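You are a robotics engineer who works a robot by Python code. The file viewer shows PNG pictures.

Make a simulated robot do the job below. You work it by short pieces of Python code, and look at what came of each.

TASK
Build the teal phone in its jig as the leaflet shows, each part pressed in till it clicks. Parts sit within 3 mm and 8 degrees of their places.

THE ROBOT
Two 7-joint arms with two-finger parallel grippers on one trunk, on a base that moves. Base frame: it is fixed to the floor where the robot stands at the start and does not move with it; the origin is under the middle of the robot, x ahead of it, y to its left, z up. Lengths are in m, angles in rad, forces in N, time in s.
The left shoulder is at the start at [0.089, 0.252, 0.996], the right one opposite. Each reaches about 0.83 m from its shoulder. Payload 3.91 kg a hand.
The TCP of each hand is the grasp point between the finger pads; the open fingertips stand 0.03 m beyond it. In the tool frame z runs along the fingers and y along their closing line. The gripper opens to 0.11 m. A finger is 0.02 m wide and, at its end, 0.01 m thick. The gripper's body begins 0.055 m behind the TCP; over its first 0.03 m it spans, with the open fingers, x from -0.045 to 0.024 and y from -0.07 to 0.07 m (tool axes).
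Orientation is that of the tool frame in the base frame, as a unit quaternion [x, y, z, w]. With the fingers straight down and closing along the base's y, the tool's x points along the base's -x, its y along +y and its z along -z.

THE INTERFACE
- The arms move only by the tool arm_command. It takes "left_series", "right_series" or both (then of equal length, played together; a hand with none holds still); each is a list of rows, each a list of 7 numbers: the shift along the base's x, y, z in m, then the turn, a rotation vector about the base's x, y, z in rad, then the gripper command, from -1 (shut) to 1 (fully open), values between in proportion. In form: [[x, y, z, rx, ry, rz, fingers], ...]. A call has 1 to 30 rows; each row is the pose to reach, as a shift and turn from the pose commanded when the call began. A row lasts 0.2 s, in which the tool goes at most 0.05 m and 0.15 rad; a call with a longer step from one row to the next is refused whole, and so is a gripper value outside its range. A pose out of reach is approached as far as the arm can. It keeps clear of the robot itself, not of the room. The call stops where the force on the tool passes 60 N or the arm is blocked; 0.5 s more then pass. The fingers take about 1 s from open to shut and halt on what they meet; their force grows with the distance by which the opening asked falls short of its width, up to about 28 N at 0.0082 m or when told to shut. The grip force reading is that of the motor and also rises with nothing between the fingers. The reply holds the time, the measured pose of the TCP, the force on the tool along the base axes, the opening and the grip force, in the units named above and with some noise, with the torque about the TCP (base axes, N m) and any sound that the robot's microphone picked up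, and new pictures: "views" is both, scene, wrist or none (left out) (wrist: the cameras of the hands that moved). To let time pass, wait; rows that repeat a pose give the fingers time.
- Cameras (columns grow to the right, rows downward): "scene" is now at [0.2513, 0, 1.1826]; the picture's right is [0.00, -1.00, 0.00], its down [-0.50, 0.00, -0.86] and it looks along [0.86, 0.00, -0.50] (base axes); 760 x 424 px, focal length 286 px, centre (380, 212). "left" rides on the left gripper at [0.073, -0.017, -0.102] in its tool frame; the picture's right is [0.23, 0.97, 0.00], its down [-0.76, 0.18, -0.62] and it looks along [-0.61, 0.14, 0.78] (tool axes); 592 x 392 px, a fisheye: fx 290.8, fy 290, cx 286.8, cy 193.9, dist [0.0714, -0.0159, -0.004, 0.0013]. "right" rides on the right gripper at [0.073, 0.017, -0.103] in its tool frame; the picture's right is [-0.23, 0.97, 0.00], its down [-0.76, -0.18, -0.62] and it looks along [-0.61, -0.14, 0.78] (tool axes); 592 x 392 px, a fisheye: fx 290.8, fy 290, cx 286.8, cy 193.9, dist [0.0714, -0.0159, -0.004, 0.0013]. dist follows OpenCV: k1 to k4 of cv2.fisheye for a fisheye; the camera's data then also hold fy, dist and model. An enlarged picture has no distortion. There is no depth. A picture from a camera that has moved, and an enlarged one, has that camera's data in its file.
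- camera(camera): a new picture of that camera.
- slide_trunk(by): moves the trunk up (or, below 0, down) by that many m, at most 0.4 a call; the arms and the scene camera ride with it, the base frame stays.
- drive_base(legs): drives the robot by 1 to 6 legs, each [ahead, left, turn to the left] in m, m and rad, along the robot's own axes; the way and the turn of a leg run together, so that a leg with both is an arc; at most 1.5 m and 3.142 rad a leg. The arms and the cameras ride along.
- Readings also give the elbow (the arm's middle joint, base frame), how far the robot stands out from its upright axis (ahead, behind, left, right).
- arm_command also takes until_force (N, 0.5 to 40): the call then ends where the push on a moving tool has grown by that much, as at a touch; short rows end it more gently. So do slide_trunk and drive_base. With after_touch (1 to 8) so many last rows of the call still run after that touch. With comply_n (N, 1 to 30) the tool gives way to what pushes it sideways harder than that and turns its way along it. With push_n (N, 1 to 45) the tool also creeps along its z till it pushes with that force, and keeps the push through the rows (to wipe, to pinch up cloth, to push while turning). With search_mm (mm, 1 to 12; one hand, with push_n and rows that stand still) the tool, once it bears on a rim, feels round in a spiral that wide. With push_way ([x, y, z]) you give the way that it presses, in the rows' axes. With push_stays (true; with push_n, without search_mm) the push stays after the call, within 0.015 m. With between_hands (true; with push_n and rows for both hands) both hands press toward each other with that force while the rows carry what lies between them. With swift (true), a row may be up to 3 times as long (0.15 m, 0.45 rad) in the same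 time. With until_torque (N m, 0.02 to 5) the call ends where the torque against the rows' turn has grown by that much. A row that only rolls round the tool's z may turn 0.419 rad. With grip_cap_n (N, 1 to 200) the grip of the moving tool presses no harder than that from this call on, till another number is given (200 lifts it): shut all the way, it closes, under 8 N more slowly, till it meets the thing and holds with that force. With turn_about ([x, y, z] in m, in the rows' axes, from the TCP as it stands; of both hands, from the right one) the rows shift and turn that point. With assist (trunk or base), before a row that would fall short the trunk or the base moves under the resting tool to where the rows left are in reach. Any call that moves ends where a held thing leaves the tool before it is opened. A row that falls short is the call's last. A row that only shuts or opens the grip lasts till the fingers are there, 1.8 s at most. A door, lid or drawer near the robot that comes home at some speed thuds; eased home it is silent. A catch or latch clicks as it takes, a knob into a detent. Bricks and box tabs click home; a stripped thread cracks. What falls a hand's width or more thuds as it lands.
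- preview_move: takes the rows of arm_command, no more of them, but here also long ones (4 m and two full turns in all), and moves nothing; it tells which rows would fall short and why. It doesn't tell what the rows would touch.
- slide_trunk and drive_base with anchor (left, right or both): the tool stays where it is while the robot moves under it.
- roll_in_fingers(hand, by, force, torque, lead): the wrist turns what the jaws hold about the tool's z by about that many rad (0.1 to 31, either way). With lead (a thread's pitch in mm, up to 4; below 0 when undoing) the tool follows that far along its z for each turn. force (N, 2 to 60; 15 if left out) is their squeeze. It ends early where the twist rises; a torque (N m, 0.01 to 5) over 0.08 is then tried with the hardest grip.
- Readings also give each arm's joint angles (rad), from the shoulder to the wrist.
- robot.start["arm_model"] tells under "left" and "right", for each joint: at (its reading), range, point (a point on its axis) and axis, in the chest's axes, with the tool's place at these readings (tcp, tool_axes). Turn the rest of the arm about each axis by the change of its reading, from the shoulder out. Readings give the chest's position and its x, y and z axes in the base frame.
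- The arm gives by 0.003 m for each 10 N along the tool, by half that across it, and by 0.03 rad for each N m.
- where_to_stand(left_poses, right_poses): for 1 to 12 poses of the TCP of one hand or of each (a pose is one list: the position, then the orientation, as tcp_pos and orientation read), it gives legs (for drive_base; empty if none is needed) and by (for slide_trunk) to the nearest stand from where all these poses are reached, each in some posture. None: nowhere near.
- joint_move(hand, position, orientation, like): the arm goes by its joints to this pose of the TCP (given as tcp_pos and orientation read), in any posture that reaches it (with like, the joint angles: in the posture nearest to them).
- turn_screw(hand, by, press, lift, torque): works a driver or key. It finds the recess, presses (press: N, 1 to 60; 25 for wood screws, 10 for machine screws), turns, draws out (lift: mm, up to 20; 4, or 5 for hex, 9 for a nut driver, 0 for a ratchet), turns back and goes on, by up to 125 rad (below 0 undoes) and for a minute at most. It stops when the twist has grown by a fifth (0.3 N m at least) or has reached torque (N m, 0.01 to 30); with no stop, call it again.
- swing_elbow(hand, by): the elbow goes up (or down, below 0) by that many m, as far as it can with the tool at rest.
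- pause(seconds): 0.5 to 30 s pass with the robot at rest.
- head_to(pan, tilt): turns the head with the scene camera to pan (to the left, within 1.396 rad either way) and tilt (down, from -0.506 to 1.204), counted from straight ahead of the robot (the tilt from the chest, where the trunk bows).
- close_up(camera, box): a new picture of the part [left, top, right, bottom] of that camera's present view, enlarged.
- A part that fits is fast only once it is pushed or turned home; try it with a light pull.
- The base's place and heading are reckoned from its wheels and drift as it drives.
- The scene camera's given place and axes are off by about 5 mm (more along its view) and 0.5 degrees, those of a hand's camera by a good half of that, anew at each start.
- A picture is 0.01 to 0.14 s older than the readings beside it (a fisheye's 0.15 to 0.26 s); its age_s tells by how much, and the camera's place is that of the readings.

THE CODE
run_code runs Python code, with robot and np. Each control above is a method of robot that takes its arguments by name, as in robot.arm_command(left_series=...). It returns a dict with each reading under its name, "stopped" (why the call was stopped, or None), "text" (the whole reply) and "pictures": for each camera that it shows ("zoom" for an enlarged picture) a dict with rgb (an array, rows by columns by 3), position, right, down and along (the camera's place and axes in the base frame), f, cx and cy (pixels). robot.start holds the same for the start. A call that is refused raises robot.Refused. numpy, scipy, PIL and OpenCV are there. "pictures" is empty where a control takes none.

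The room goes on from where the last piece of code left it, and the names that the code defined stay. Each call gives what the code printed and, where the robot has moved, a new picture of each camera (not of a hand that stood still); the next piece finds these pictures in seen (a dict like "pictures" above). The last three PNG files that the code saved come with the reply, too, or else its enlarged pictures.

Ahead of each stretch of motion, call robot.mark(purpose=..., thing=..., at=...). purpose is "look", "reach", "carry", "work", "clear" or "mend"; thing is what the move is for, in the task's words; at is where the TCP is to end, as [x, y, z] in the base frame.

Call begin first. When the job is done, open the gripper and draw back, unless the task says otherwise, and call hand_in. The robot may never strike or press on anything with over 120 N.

Request:
begin()

```text
The code runs in /workdir/runs/start0.
clock: 0.0
left_tcp_pos: [0.5476, 0.2531, 1.0368]
left_orientation: [0.0, 1.0, 0.0, 0.0]
left_contact_force: [0.6, -0.9, -0.1]
left_torque: [0.0, -0.01, -0.05]
left_grip_width: 0.1099
left_grasp_force: 0.1
left_joint angles: [2.527, 0.698, -1.356, 1.48, 1.805, -2.011, 0.862]
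left_elbow: [0.3478, 0.4413, 1.0905]
right_tcp_pos: [0.3431, -0.1264, 1.0526]
right_orientation: [0.0, 1.0, 0.001, 0.001]
right_contact_force: [-0.2, 0.3, 0.5]
right_torque: [-0.01, 0.0, 0.0]
right_grip_width: 0.1101
right_grasp_force: 0.0
right_joint angles: [2.485, 0.525, -1.016, 2.084, -0.96, 2.011, -1.37]
right_elbow: [0.3717, -0.3958, 1.0951]
trunk travel left (down, up): [-0.254, 0.26]
robot x, y, heading: [0.0014, 0.0006, -0.002]
stands out: [0.6, 0.321, 0.518, 0.471]
chest position: [0.072, -0.0007, 1.0079]
chest axes: [[0.8092, 0.0, -0.5875], [0.0, 1.0, 0.0], [0.5875, 0.0, 0.8092]]
head pan, tilt: [0.0, 0.525]
at 0 s; pictures: scene, right, left
```

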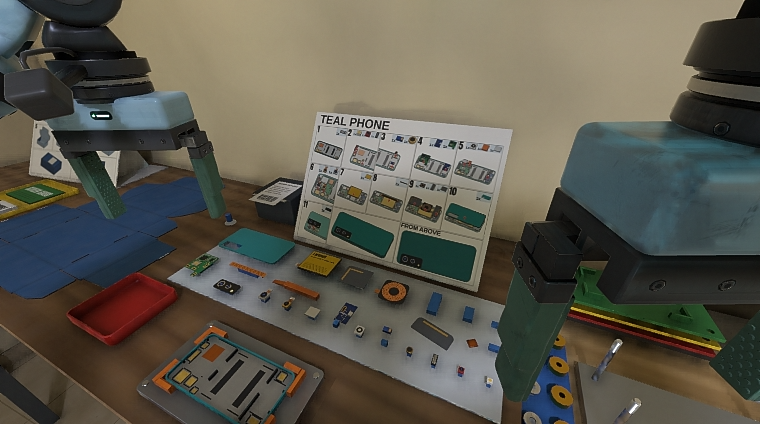

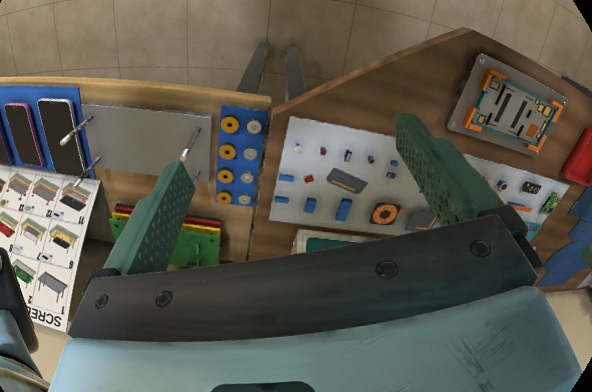

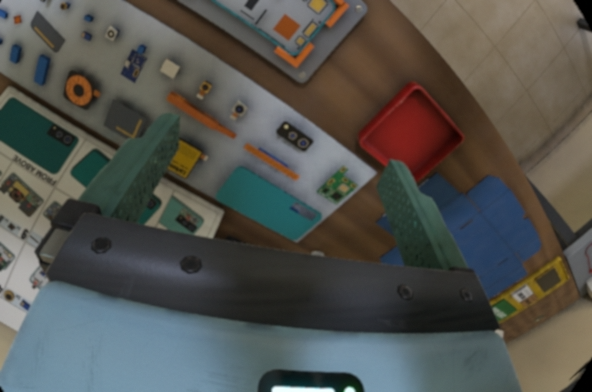

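```python
import cv2
from PIL import Image
print(robot.start.keys())
print(robot.start['arm_model'])
def save(p,name,s=1):
    im=Image.fromarray(np.asarray(p['rgb'] if isinstance(p,dict) else p).astype('uint8'))
    if s!=1: im=im.resize((int(im.width*s),int(im.height*s)),Image.LANCZOS)
    im.save(name)
r=robot.close_up(camera='scene',box=[290,105,520,295])
z=r['pictures']['zoom'];print({k:v for k,v in z.items() if k!='rgb'},z['rgb'].shape)
save(z,'a.png')
print(r['text'])
```

```text
dict_keys(['stopped', 'text', 'clock', 'left_tcp_pos', 'left_orientation', 'left_contact_force', 'left_torque', 'left_grip_width', 'left_grasp_force', 'left_joint angles', 'left_elbow', 'right_tcp_pos', 'right_orientation', 'right_contact_force', 'right_torque', 'right_grip_width', 'right_grasp_force', 'right_joint angles', 'right_elbow', 'trunk travel left (down, up)', 'robot x, y, heading', 'stands out', 'chest position', 'chest axes', 'head pan, tilt', 'pictures', 'arm_model'])
{'left': {'at': [2.52793, 0.69866, -1.35664, 1.47952, 1.80554, -2.0101, 0.86272], 'range': [[-1.15192, 2.96706], [-0.40143, 2.56563], [-2.56563, 2.56563], [0.03491, 2.51327], [-2.86234, 2.86234], [-2.00713, 2.00713], [-3.00197, 3.00197]], 'point': [[0.02, 0.182, 0.0], [0.02, 0.252, 0.0], [0.064, 0.3162, 0.0625], [0.1724, 0.4436, 0.2274], [0.2074, 0.3974, 0.3123], [0.255, 0.254, 0.4565], [0.2872, 0.2539, 0.412]], 'axis': [[0.0, -1.0, 0.0], [-0.8176, 0.0, 0.5758], [-0.4409, -0.6432, -0.6261], [0.8776, -0.1627, -0.451], [-0.2276, 0.6865, -0.6906], [-0.6144, -0.6514, -0.4451], [-0.5869, 0.0004, 0.8096]], 'slides': [False, False, False, False, False, False, False], 'tcp': [0.3665, 0.2539, 0.3027], 'tool_axes': [[-0.8096, -0.0013, -0.5869], [-0.0009, 1.0, -0.0011], [0.5869, -0.0004, -0.8096]]}, 'right': {'at': [2.485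, 0.525, -1.01578, 2.0848, -0.95958, 2.00992, -1.36939], 'range': [[-1.15192, 2.96706], [-0.40143, 2.56563], [-2.56563, 2.56563], [0.03491, 2.51327], [-2.86234, 2.86234], [-2.00713, 2.00713], [-3.00197, 3.00197]], 'point': [[0.02, -0.182, 0.0], [0.02, -0.252, 0.0], [0.0727, -0.302, 0.0684], [0.1911, -0.3967, 0.2479], [0.1636, -0.3118, 0.2988], [0.0807, -0.1266, 0.3483], [0.113, -0.1266, 0.3038]], 'axis': [[0.0, -1.0, 0.0], [0.7921, 0.0, -0.6104], [0.5282, -0.5012, 0.6854], [-0.8344, -0.456, 0.3096], [-0.3967, 0.8868, 0.237], [-0.7922, -0.2003, -0.5765], [0.5884, -0.0001, -0.8086]], 'slides': [False, False, False, False, False, False, False], 'tcp': [0.1925, -0.1266, 0.1947], 'tool_axes': [[-0.8086, -0.0003, -0.5884], [-0.0002, 1.0, -0.0003], [0.5884, -0.0001, -0.8086]]}}
{'position': array([0.2513, 0.    , 1.1826]), 'right': array([ 0., -1.,  0.]), 'down': array([-0.502 ,  0.    , -0.8649]), 'along': array([ 0.8649,  0.    , -0.502 ]), 'f': 638.4, 'cx': 324.2, 'cy': 238.8, 'age_s': 0.025} (424, 760, 3)
2.23 times; it has an f, cx and cy of its own
at 0 s; pictures: a.png
```

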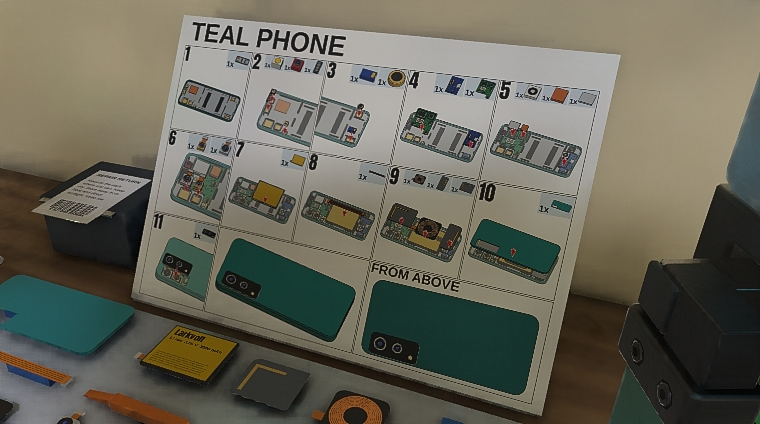

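```python
def zoom(cam,box):
    return robot.close_up(camera=cam,box=[float(b) for b in box])['pictures']['zoom']
def zc(cam,u,v,w=None):
    if cam=='scene': W,H=760,424
    else: W,H=592,392
    if w is None: w=W/6
    h=w*H/W
    return zoom(cam,[u-w/2,v-h/2,u+w/2,v+h/2])
z=zc('scene',345,150,80);print({k:v for k,v in z.items() if k!='rgb'},z['rgb'].shape)
save(z,'a.png',2)
z=zc('scene',410,155,80);save(z,'b.png',2)
z=zc('scene',470,163,80);save(z,'c.png',2)
```

```text
{'position': array([0.2513, 0.    , 1.1826]), 'right': array([ 0., -1.,  0.]), 'down': array([-0.502 ,  0.    , -0.8649]), 'along': array([ 0.8649,  0.    , -0.502 ]), 'f': 2717.7, 'cx': 712.5, 'cy': 801.0, 'age_s': 0.025} (424, 760, 3)
at 0 s; pictures: a.png, b.png, c.png
```

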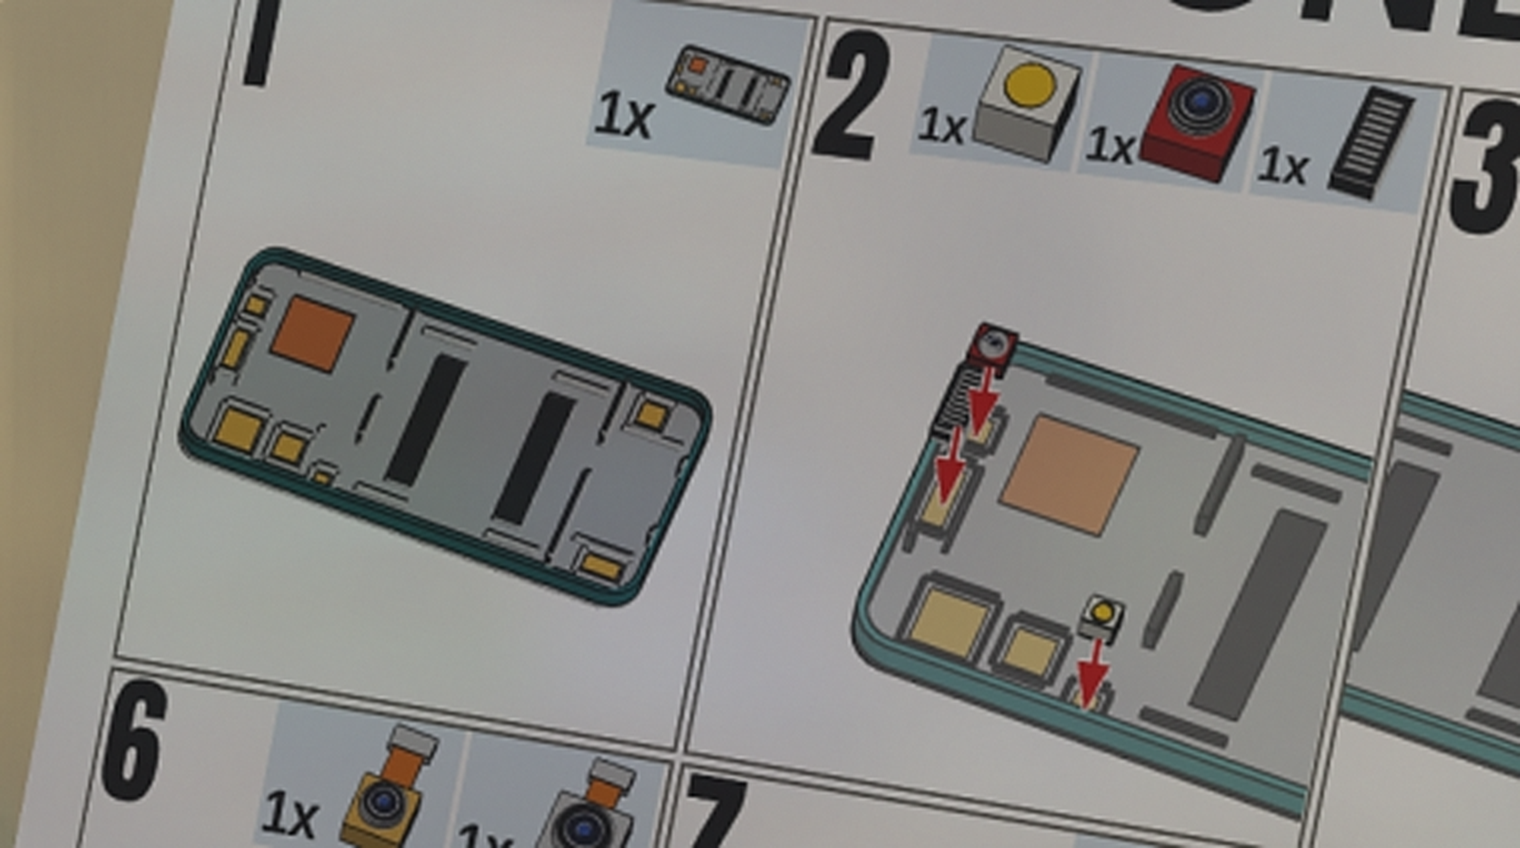

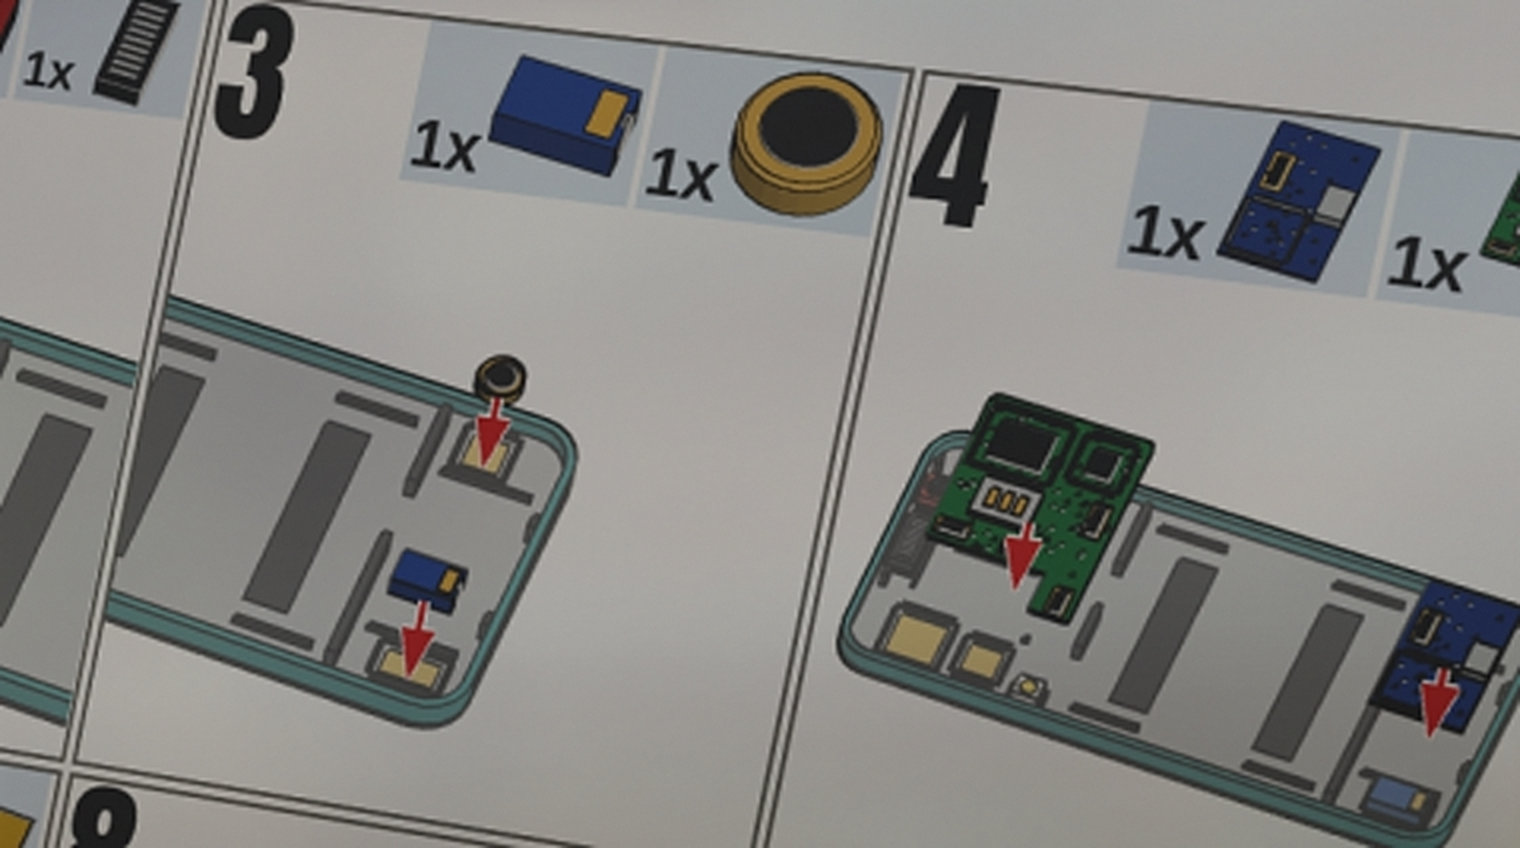

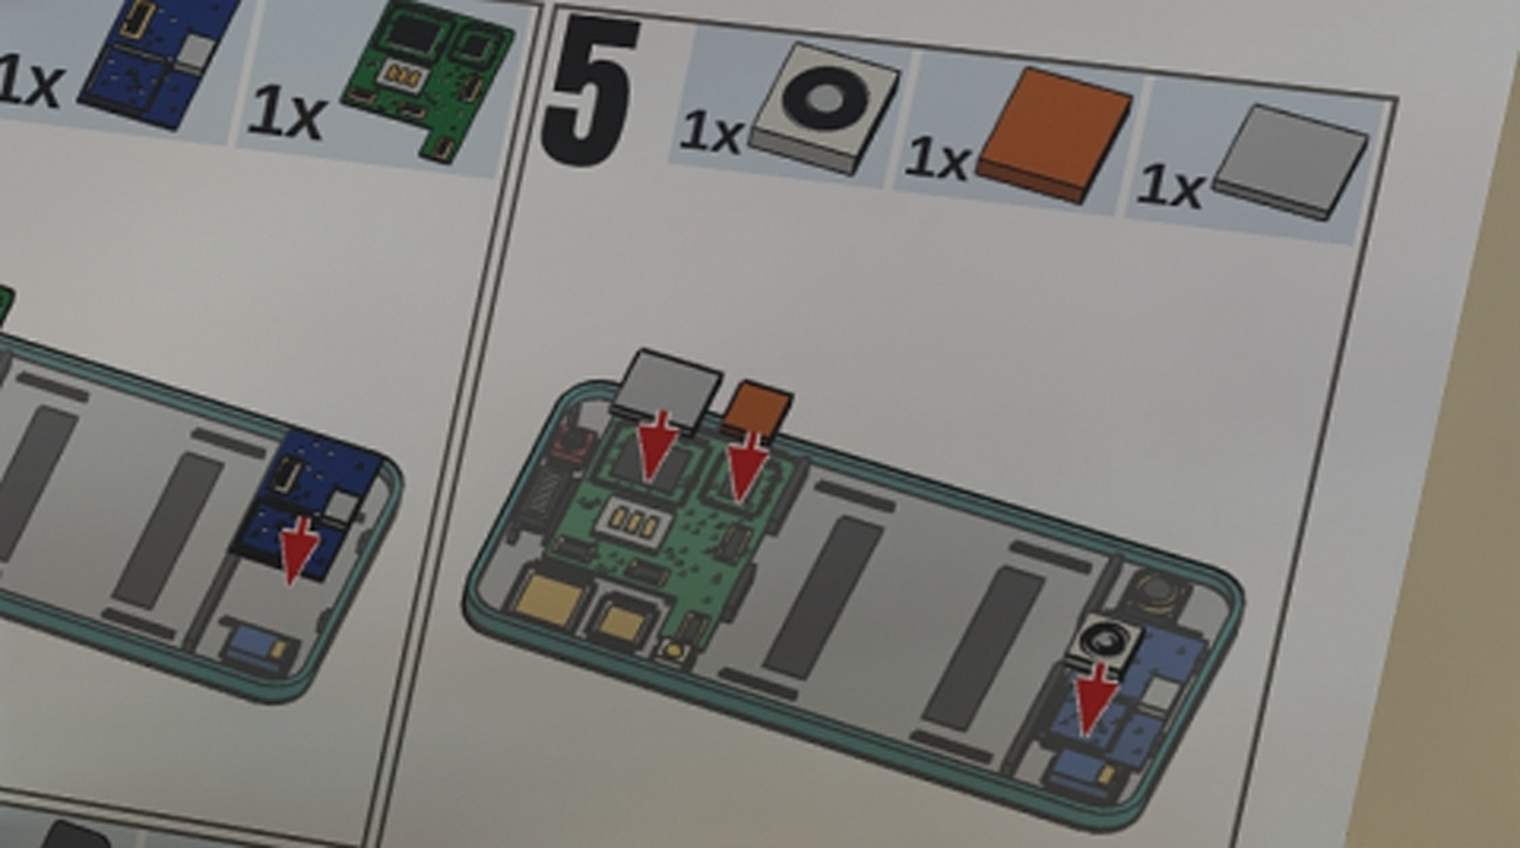

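```python
z=zc('scene',337,185,80);save(z,'a.png',2)
z=zc('scene',405,197,90);save(z,'b.png',2)
z=zc('scene',450,206,90);save(z,'c.png',2)
```

```text
at 0 s; pictures: a.png, b.png, c.png
```

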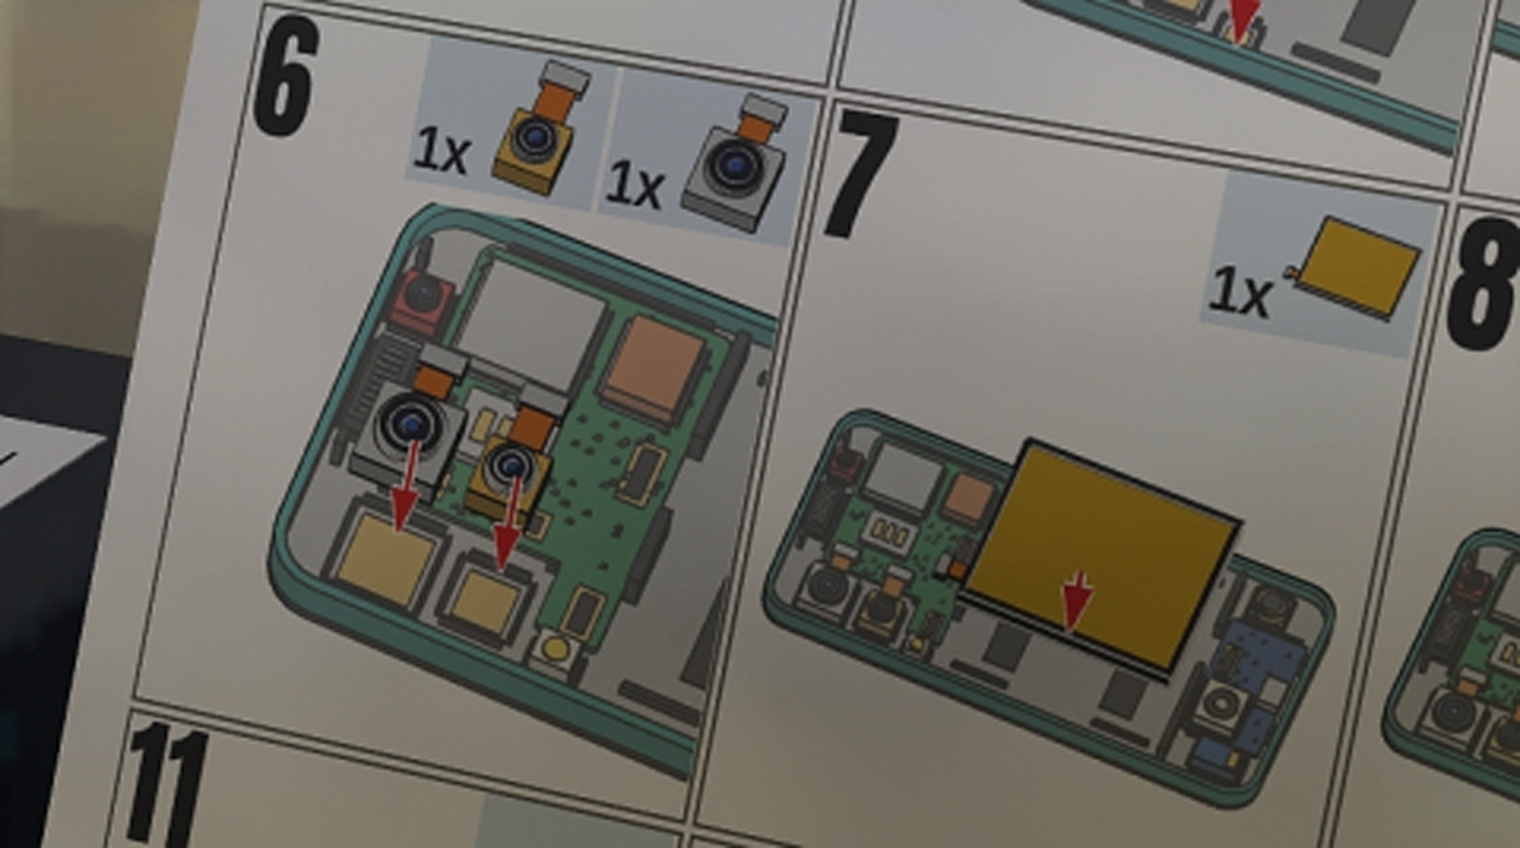

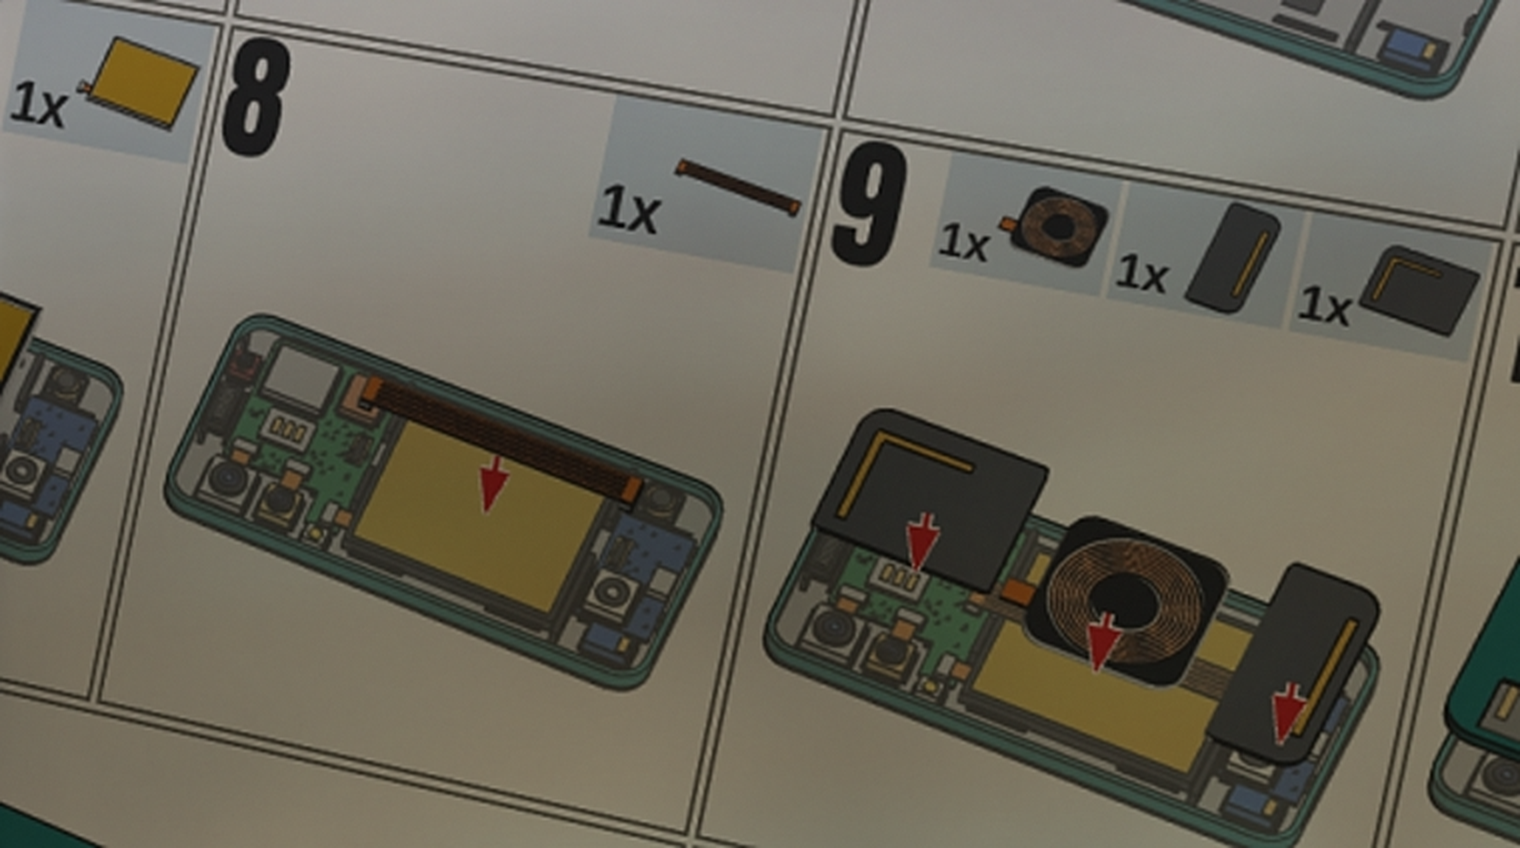

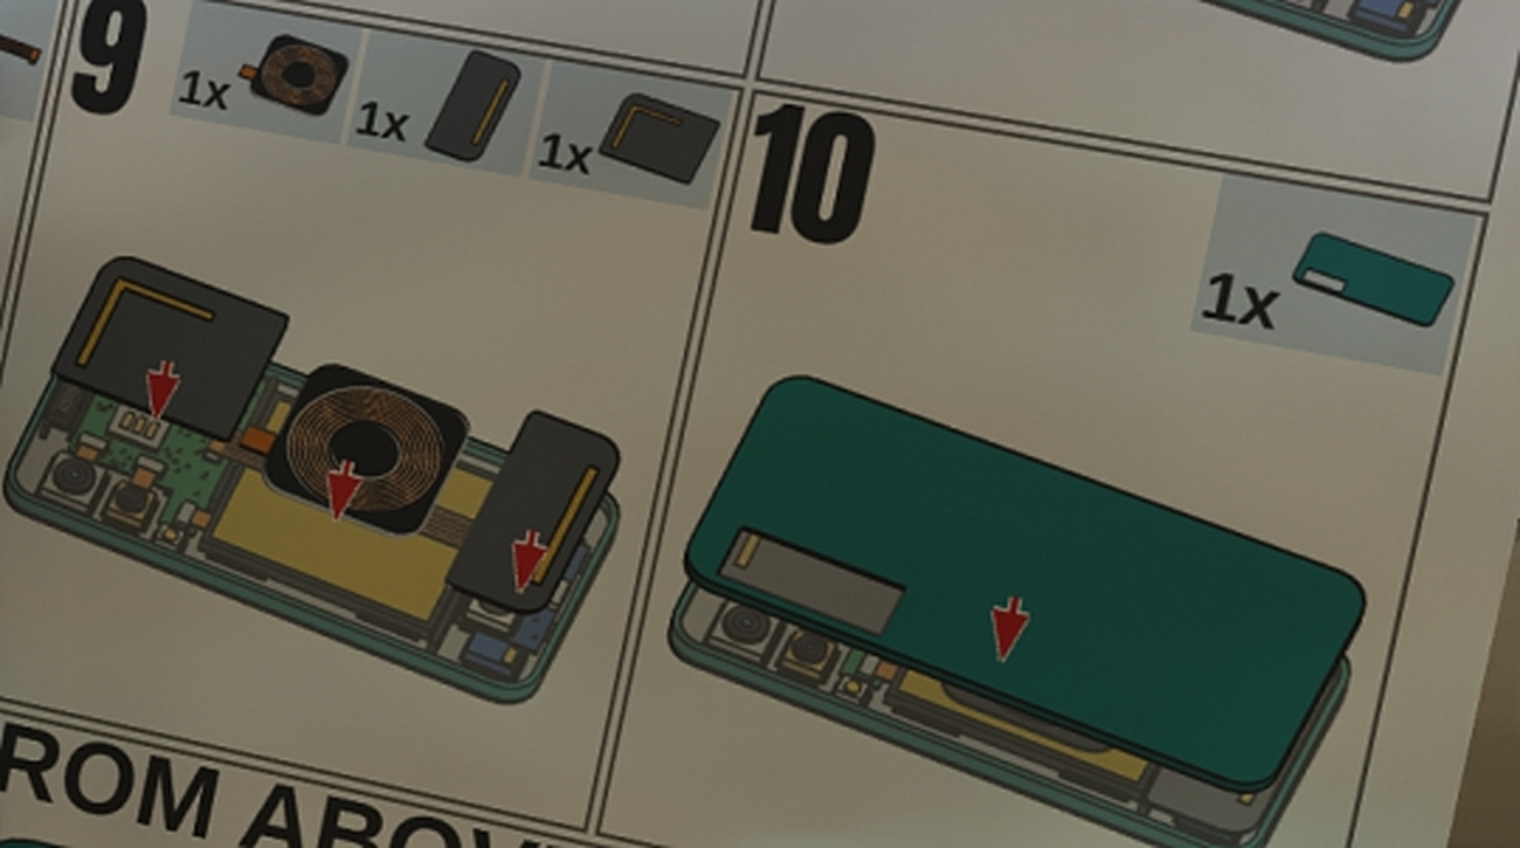

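```python
z=zc('scene',335,225,90);save(z,'a.png',2)
z=zc('scene',435,255,120);save(z,'b.png',2)
z=zc('scene',230,370,200);save(z,'c.png',2)
```

```text
Traceback (most recent call last):
  File "code4", line 4, in <module>
    z=zc('scene',230,370,200);save(z,'c.png',2)
  File "code2", line 9, in zc
    return zoom(cam,[u-w/2,v-h/2,u+w/2,v+h/2])
  File "code2", line 3, in zoom
    return robot.close_up(camera=cam,box=[float(b) for b in box])['pictures']['zoom']
           ~~~~~~~~~~~~~~^^^^^^^^^^^^^^^^^^^^^^^^^^^^^^^^^^^^^^^^
Refused: 425.7894736842105 is not a number from 0 to 424
at 0 s; pictures: a.png, b.png
```

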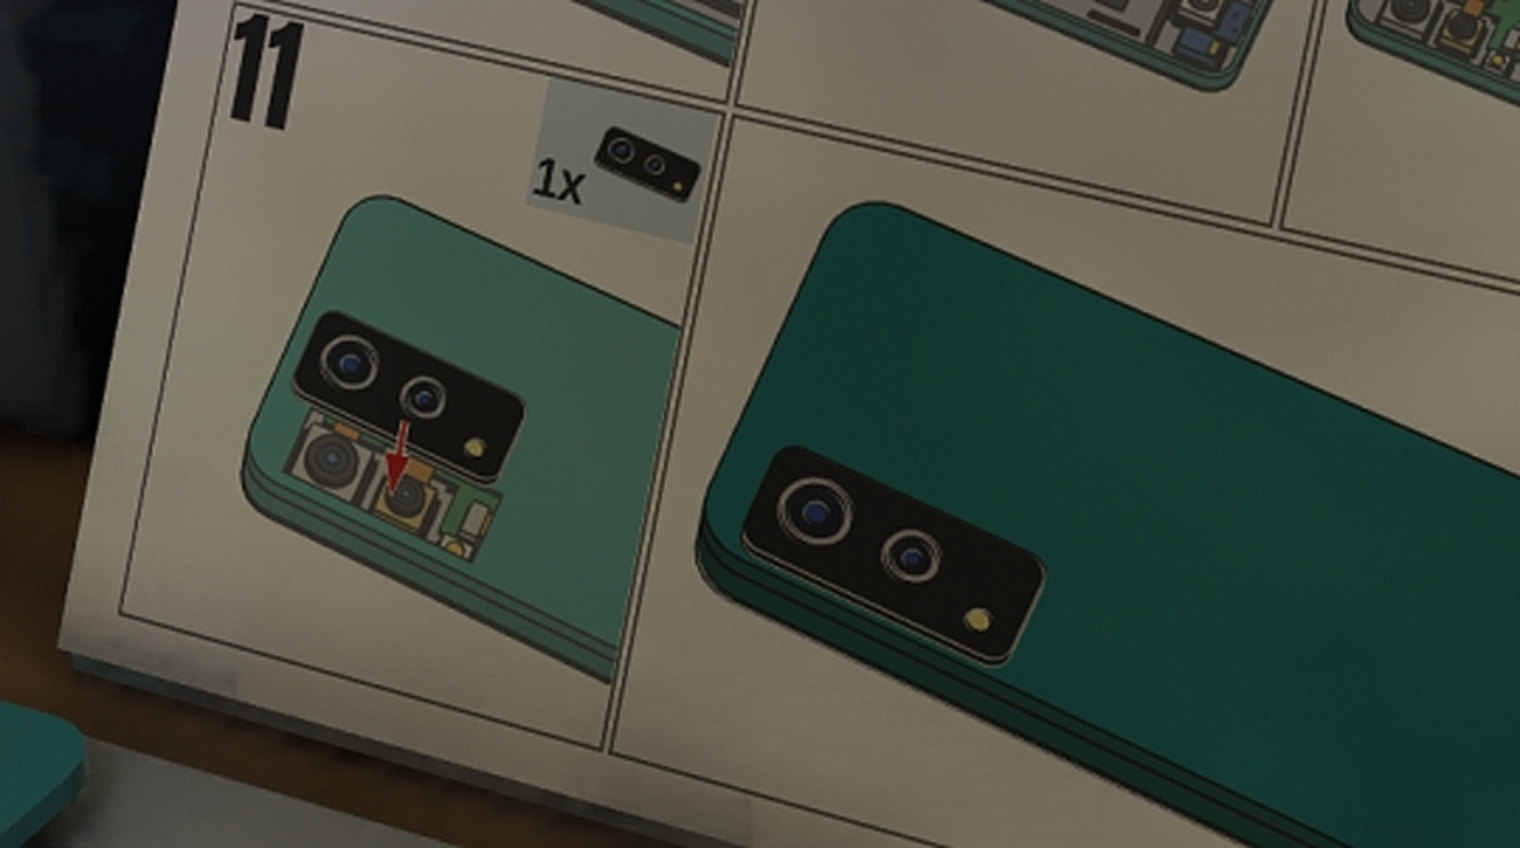

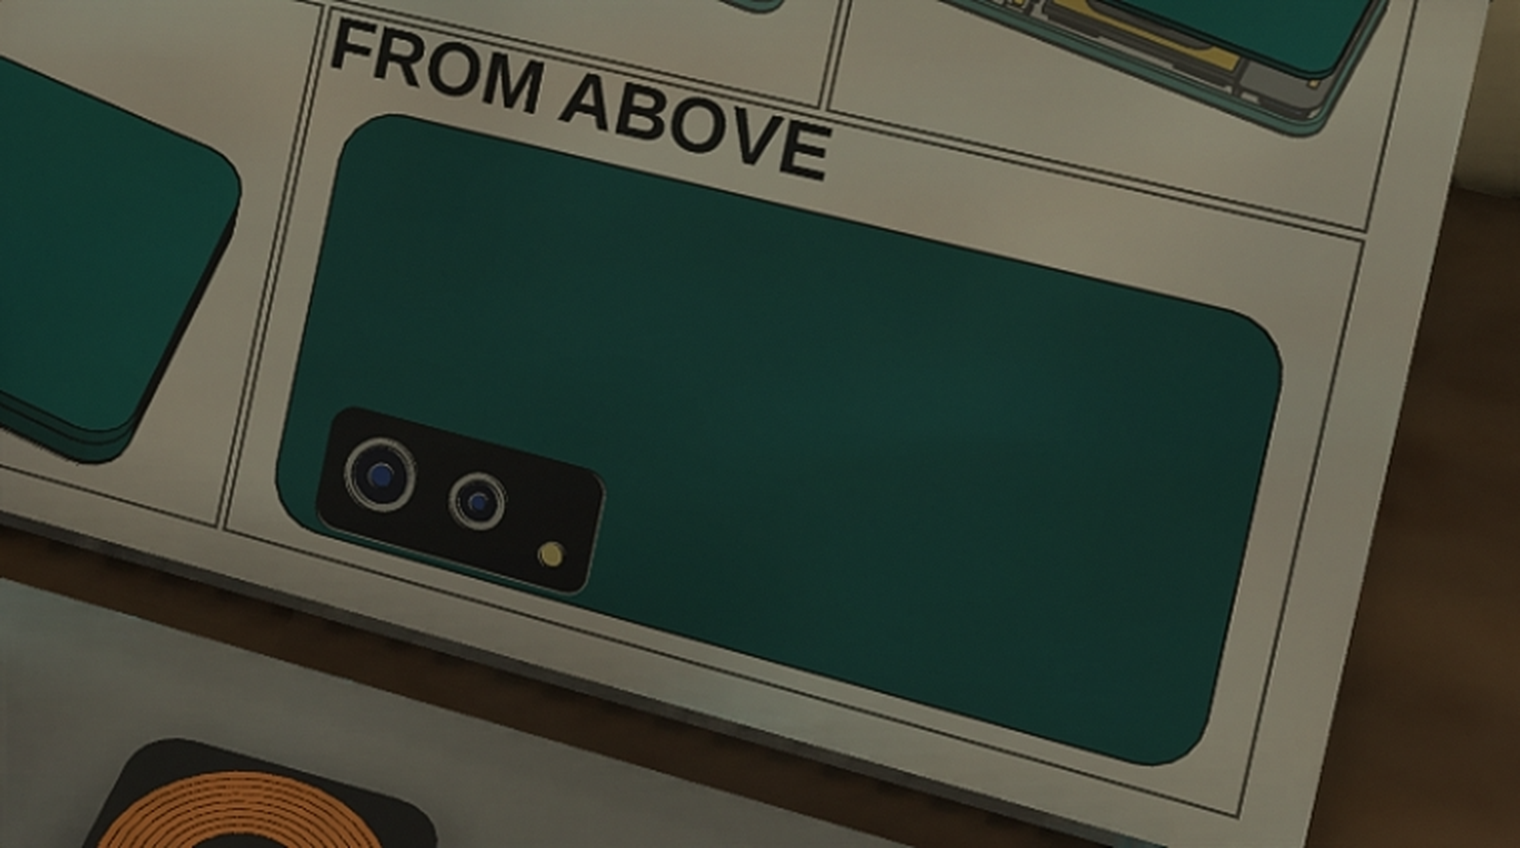

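```python
z=zc('scene',245,265,150);save(z,'a.png',2)
z=zc('scene',340,295,170);save(z,'b.png',2)
z=zc('scene',440,340,200);save(z,'c.png',2)
```

```text
at 0 s; pictures: a.png, b.png, c.png
```

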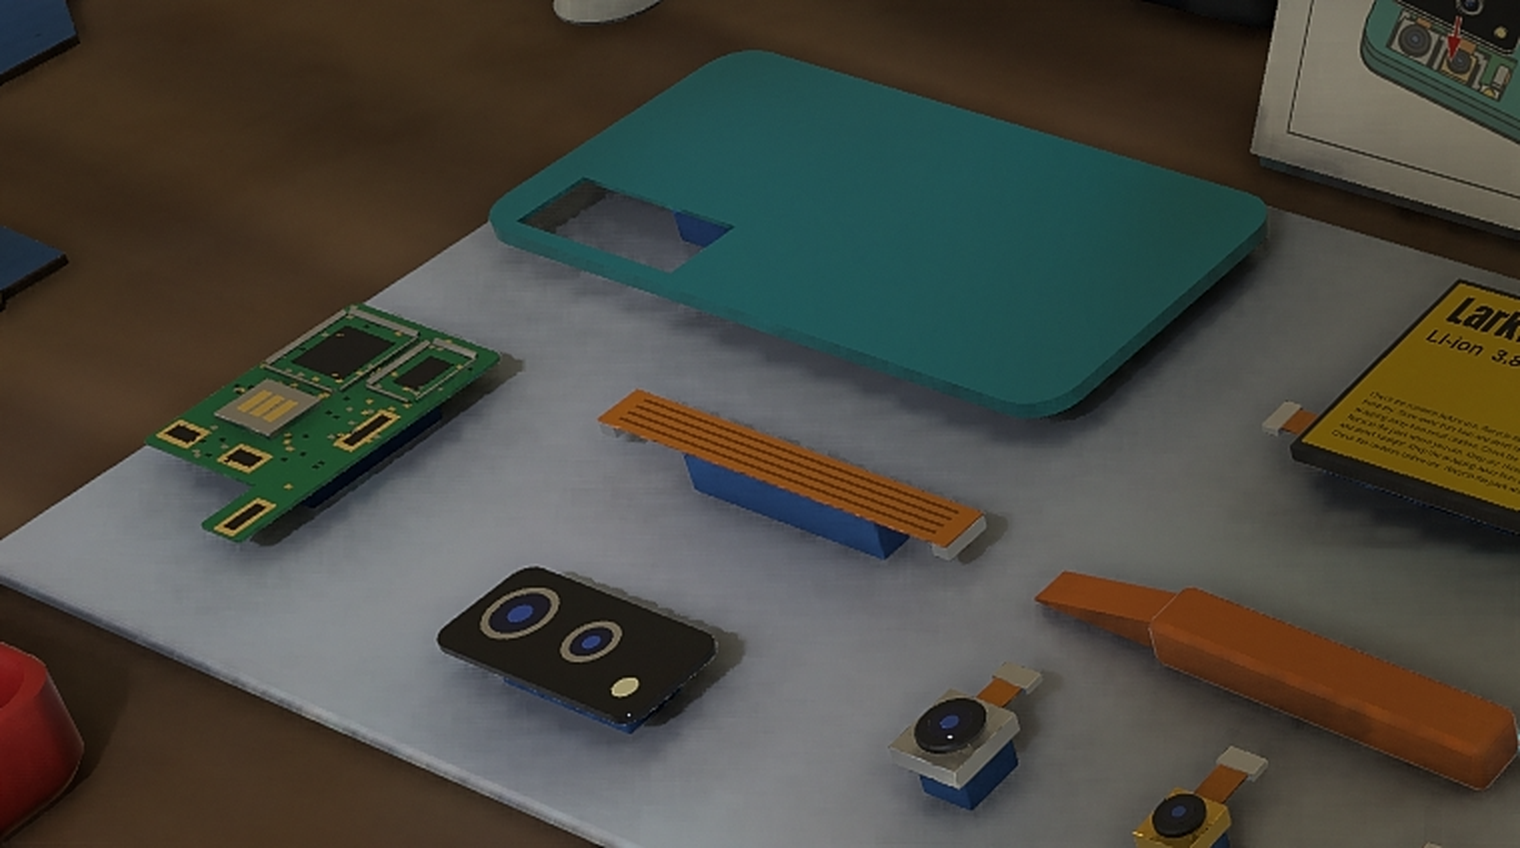

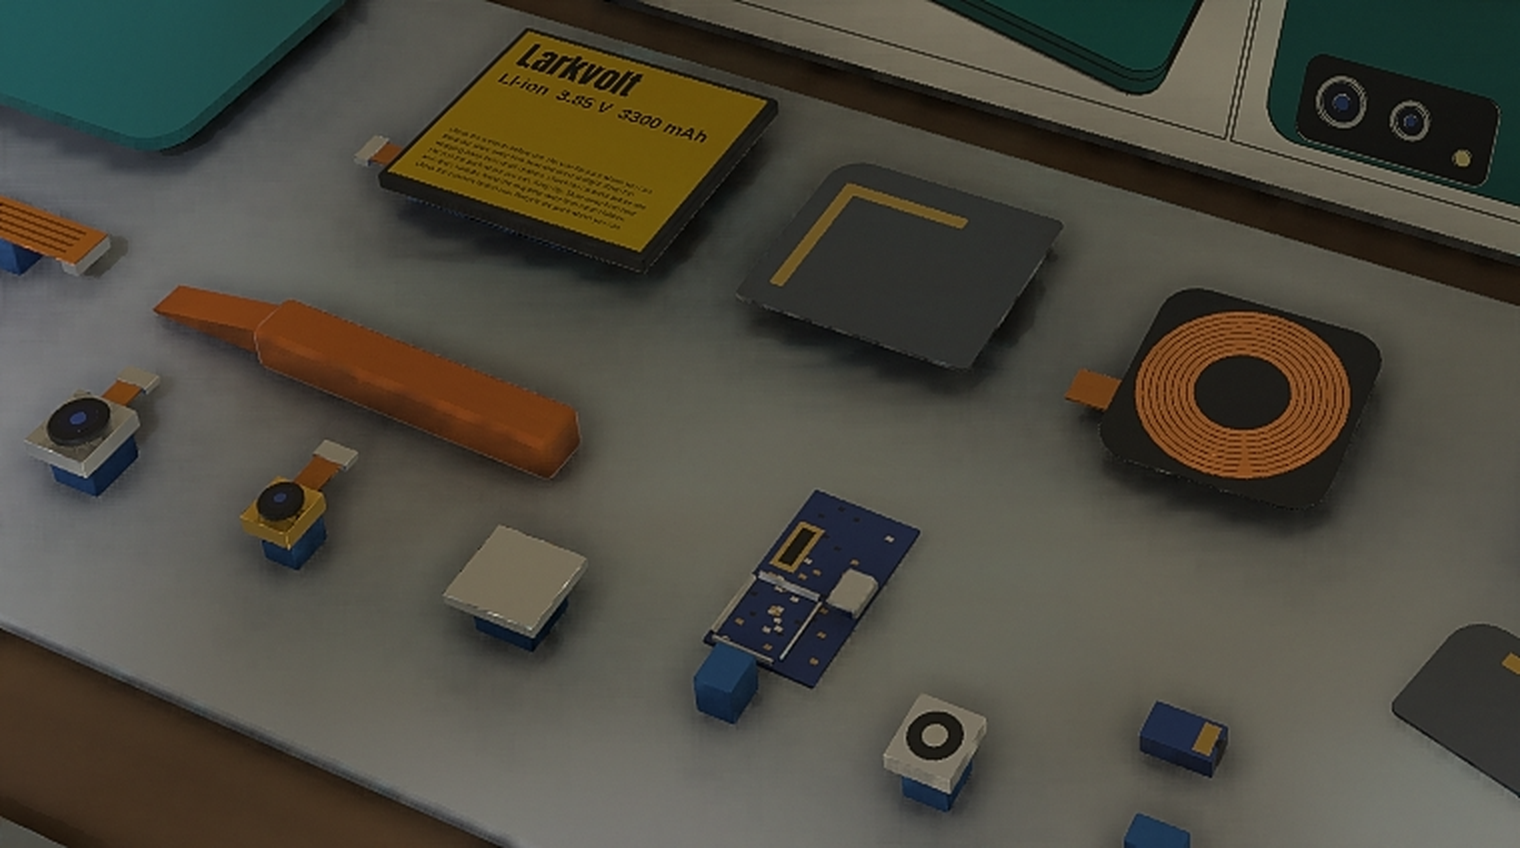

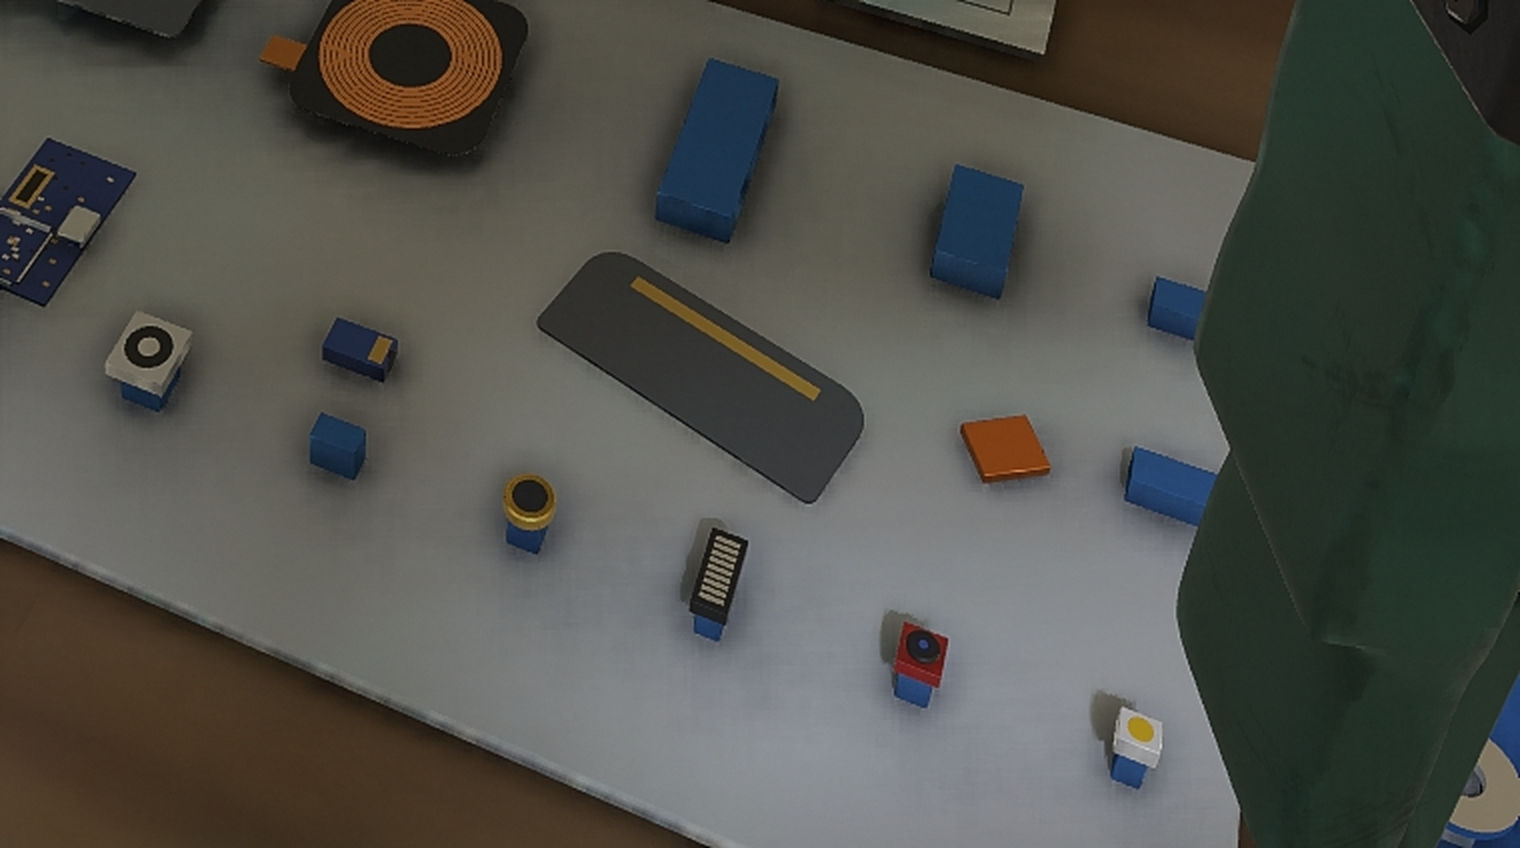

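```python
def zc(cam,u,v,w=None):
    if cam=='scene': W,H=760,424
    else: W,H=592,392
    if w is None: w=W/6
    h=w*H/W
    u=min(max(u,w/2),W-w/2); v=min(max(v,h/2),H-h/2)
    return zoom(cam,[max(0,u-w/2),max(0,v-h/2),min(W,u+w/2),min(H,v+h/2)])
def info(z): print({k:v for k,v in z.items() if k!='rgb'},z['rgb'].shape)
zs=zc('scene',230,370,170);save(zs,'a.png',2);info(zs)
zr=zc('right',510,110,120);save(zr,'b.png',2);info(zr)
zl=zc('left',280,60,180);save(zl,'c.png',2);info(zl)
for k,p in robot.start['pictures'].items(): info(p)
```

```text
{'position': array([0.2513, 0.    , 1.1826]), 'right': array([ 0., -1.,  0.]), 'down': array([-0.502 ,  0.    , -0.8649]), 'along': array([ 0.8649,  0.    , -0.502 ]), 'f': 1278.9, 'cx': 1050.6, 'cy': -494.4, 'age_s': 0.025} (424, 760, 3)
{'position': array([ 0.2676, -0.1093,  1.1535]), 'right': array([ 0.2268,  0.9739, -0.0013]), 'down': array([ 0.7612, -0.1764,  0.6239]), 'along': array([ 0.6075, -0.1425, -0.7814]), 'f': 706.3, 'cx': -436.3, 'cy': 580.0, 'age_s': 0.2} (592, 592, 3)
{'position': array([0.4738, 0.2364, 1.1379]), 'right': array([-0.2281,  0.9736, -0.0015]), 'down': array([0.7616, 0.1793, 0.6227]), 'along': array([ 0.6066,  0.1409, -0.7824]), 'f': 813.4, 'cx': 319.6, 'cy': 722.5, 'age_s': 0.221} (592, 592, 3)
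{'position': array([0.2513, 0.    , 1.1826]), 'right': array([ 0., -1.,  0.]), 'down': array([-0.502 ,  0.    , -0.8649]), 'along': array([ 0.8649,  0.    , -0.502 ]), 'f': 286.1, 'cx': 380.0, 'cy': 212.0, 'age_s': 0.025} (424, 760, 3)
{'position': array([ 0.2676, -0.1093,  1.1535]), 'right': array([ 0.2268,  0.9739, -0.0013]), 'down': array([ 0.7612, -0.1764,  0.6239]), 'along': array([ 0.6075, -0.1425, -0.7814]), 'f': 290.8, 'cx': 286.8, 'cy': 193.9, 'fy': 290.0, 'dist': array([ 0.0714, -0.0159, -0.004 ,  0.0013]), 'model': 'fisheye', 'age_s': 0.2} (392, 592, 3)
{'position': array([0.4738, 0.2364, 1.1379]), 'right': array([-0.2281,  0.9736, -0.0015]), 'down': array([0.7616, 0.1793, 0.6227]), 'along': array([ 0.6066,  0.1409, -0.7824]), 'f': 290.8, 'cx': 286.8, 'cy': 193.9, 'fy': 290.0, 'dist': array([ 0.0714, -0.0159, -0.004 ,  0.0013]), 'model': 'fisheye', 'age_s': 0.221} (392, 592, 3)
at 0 s; pictures: a.png, b.png, c.png
```

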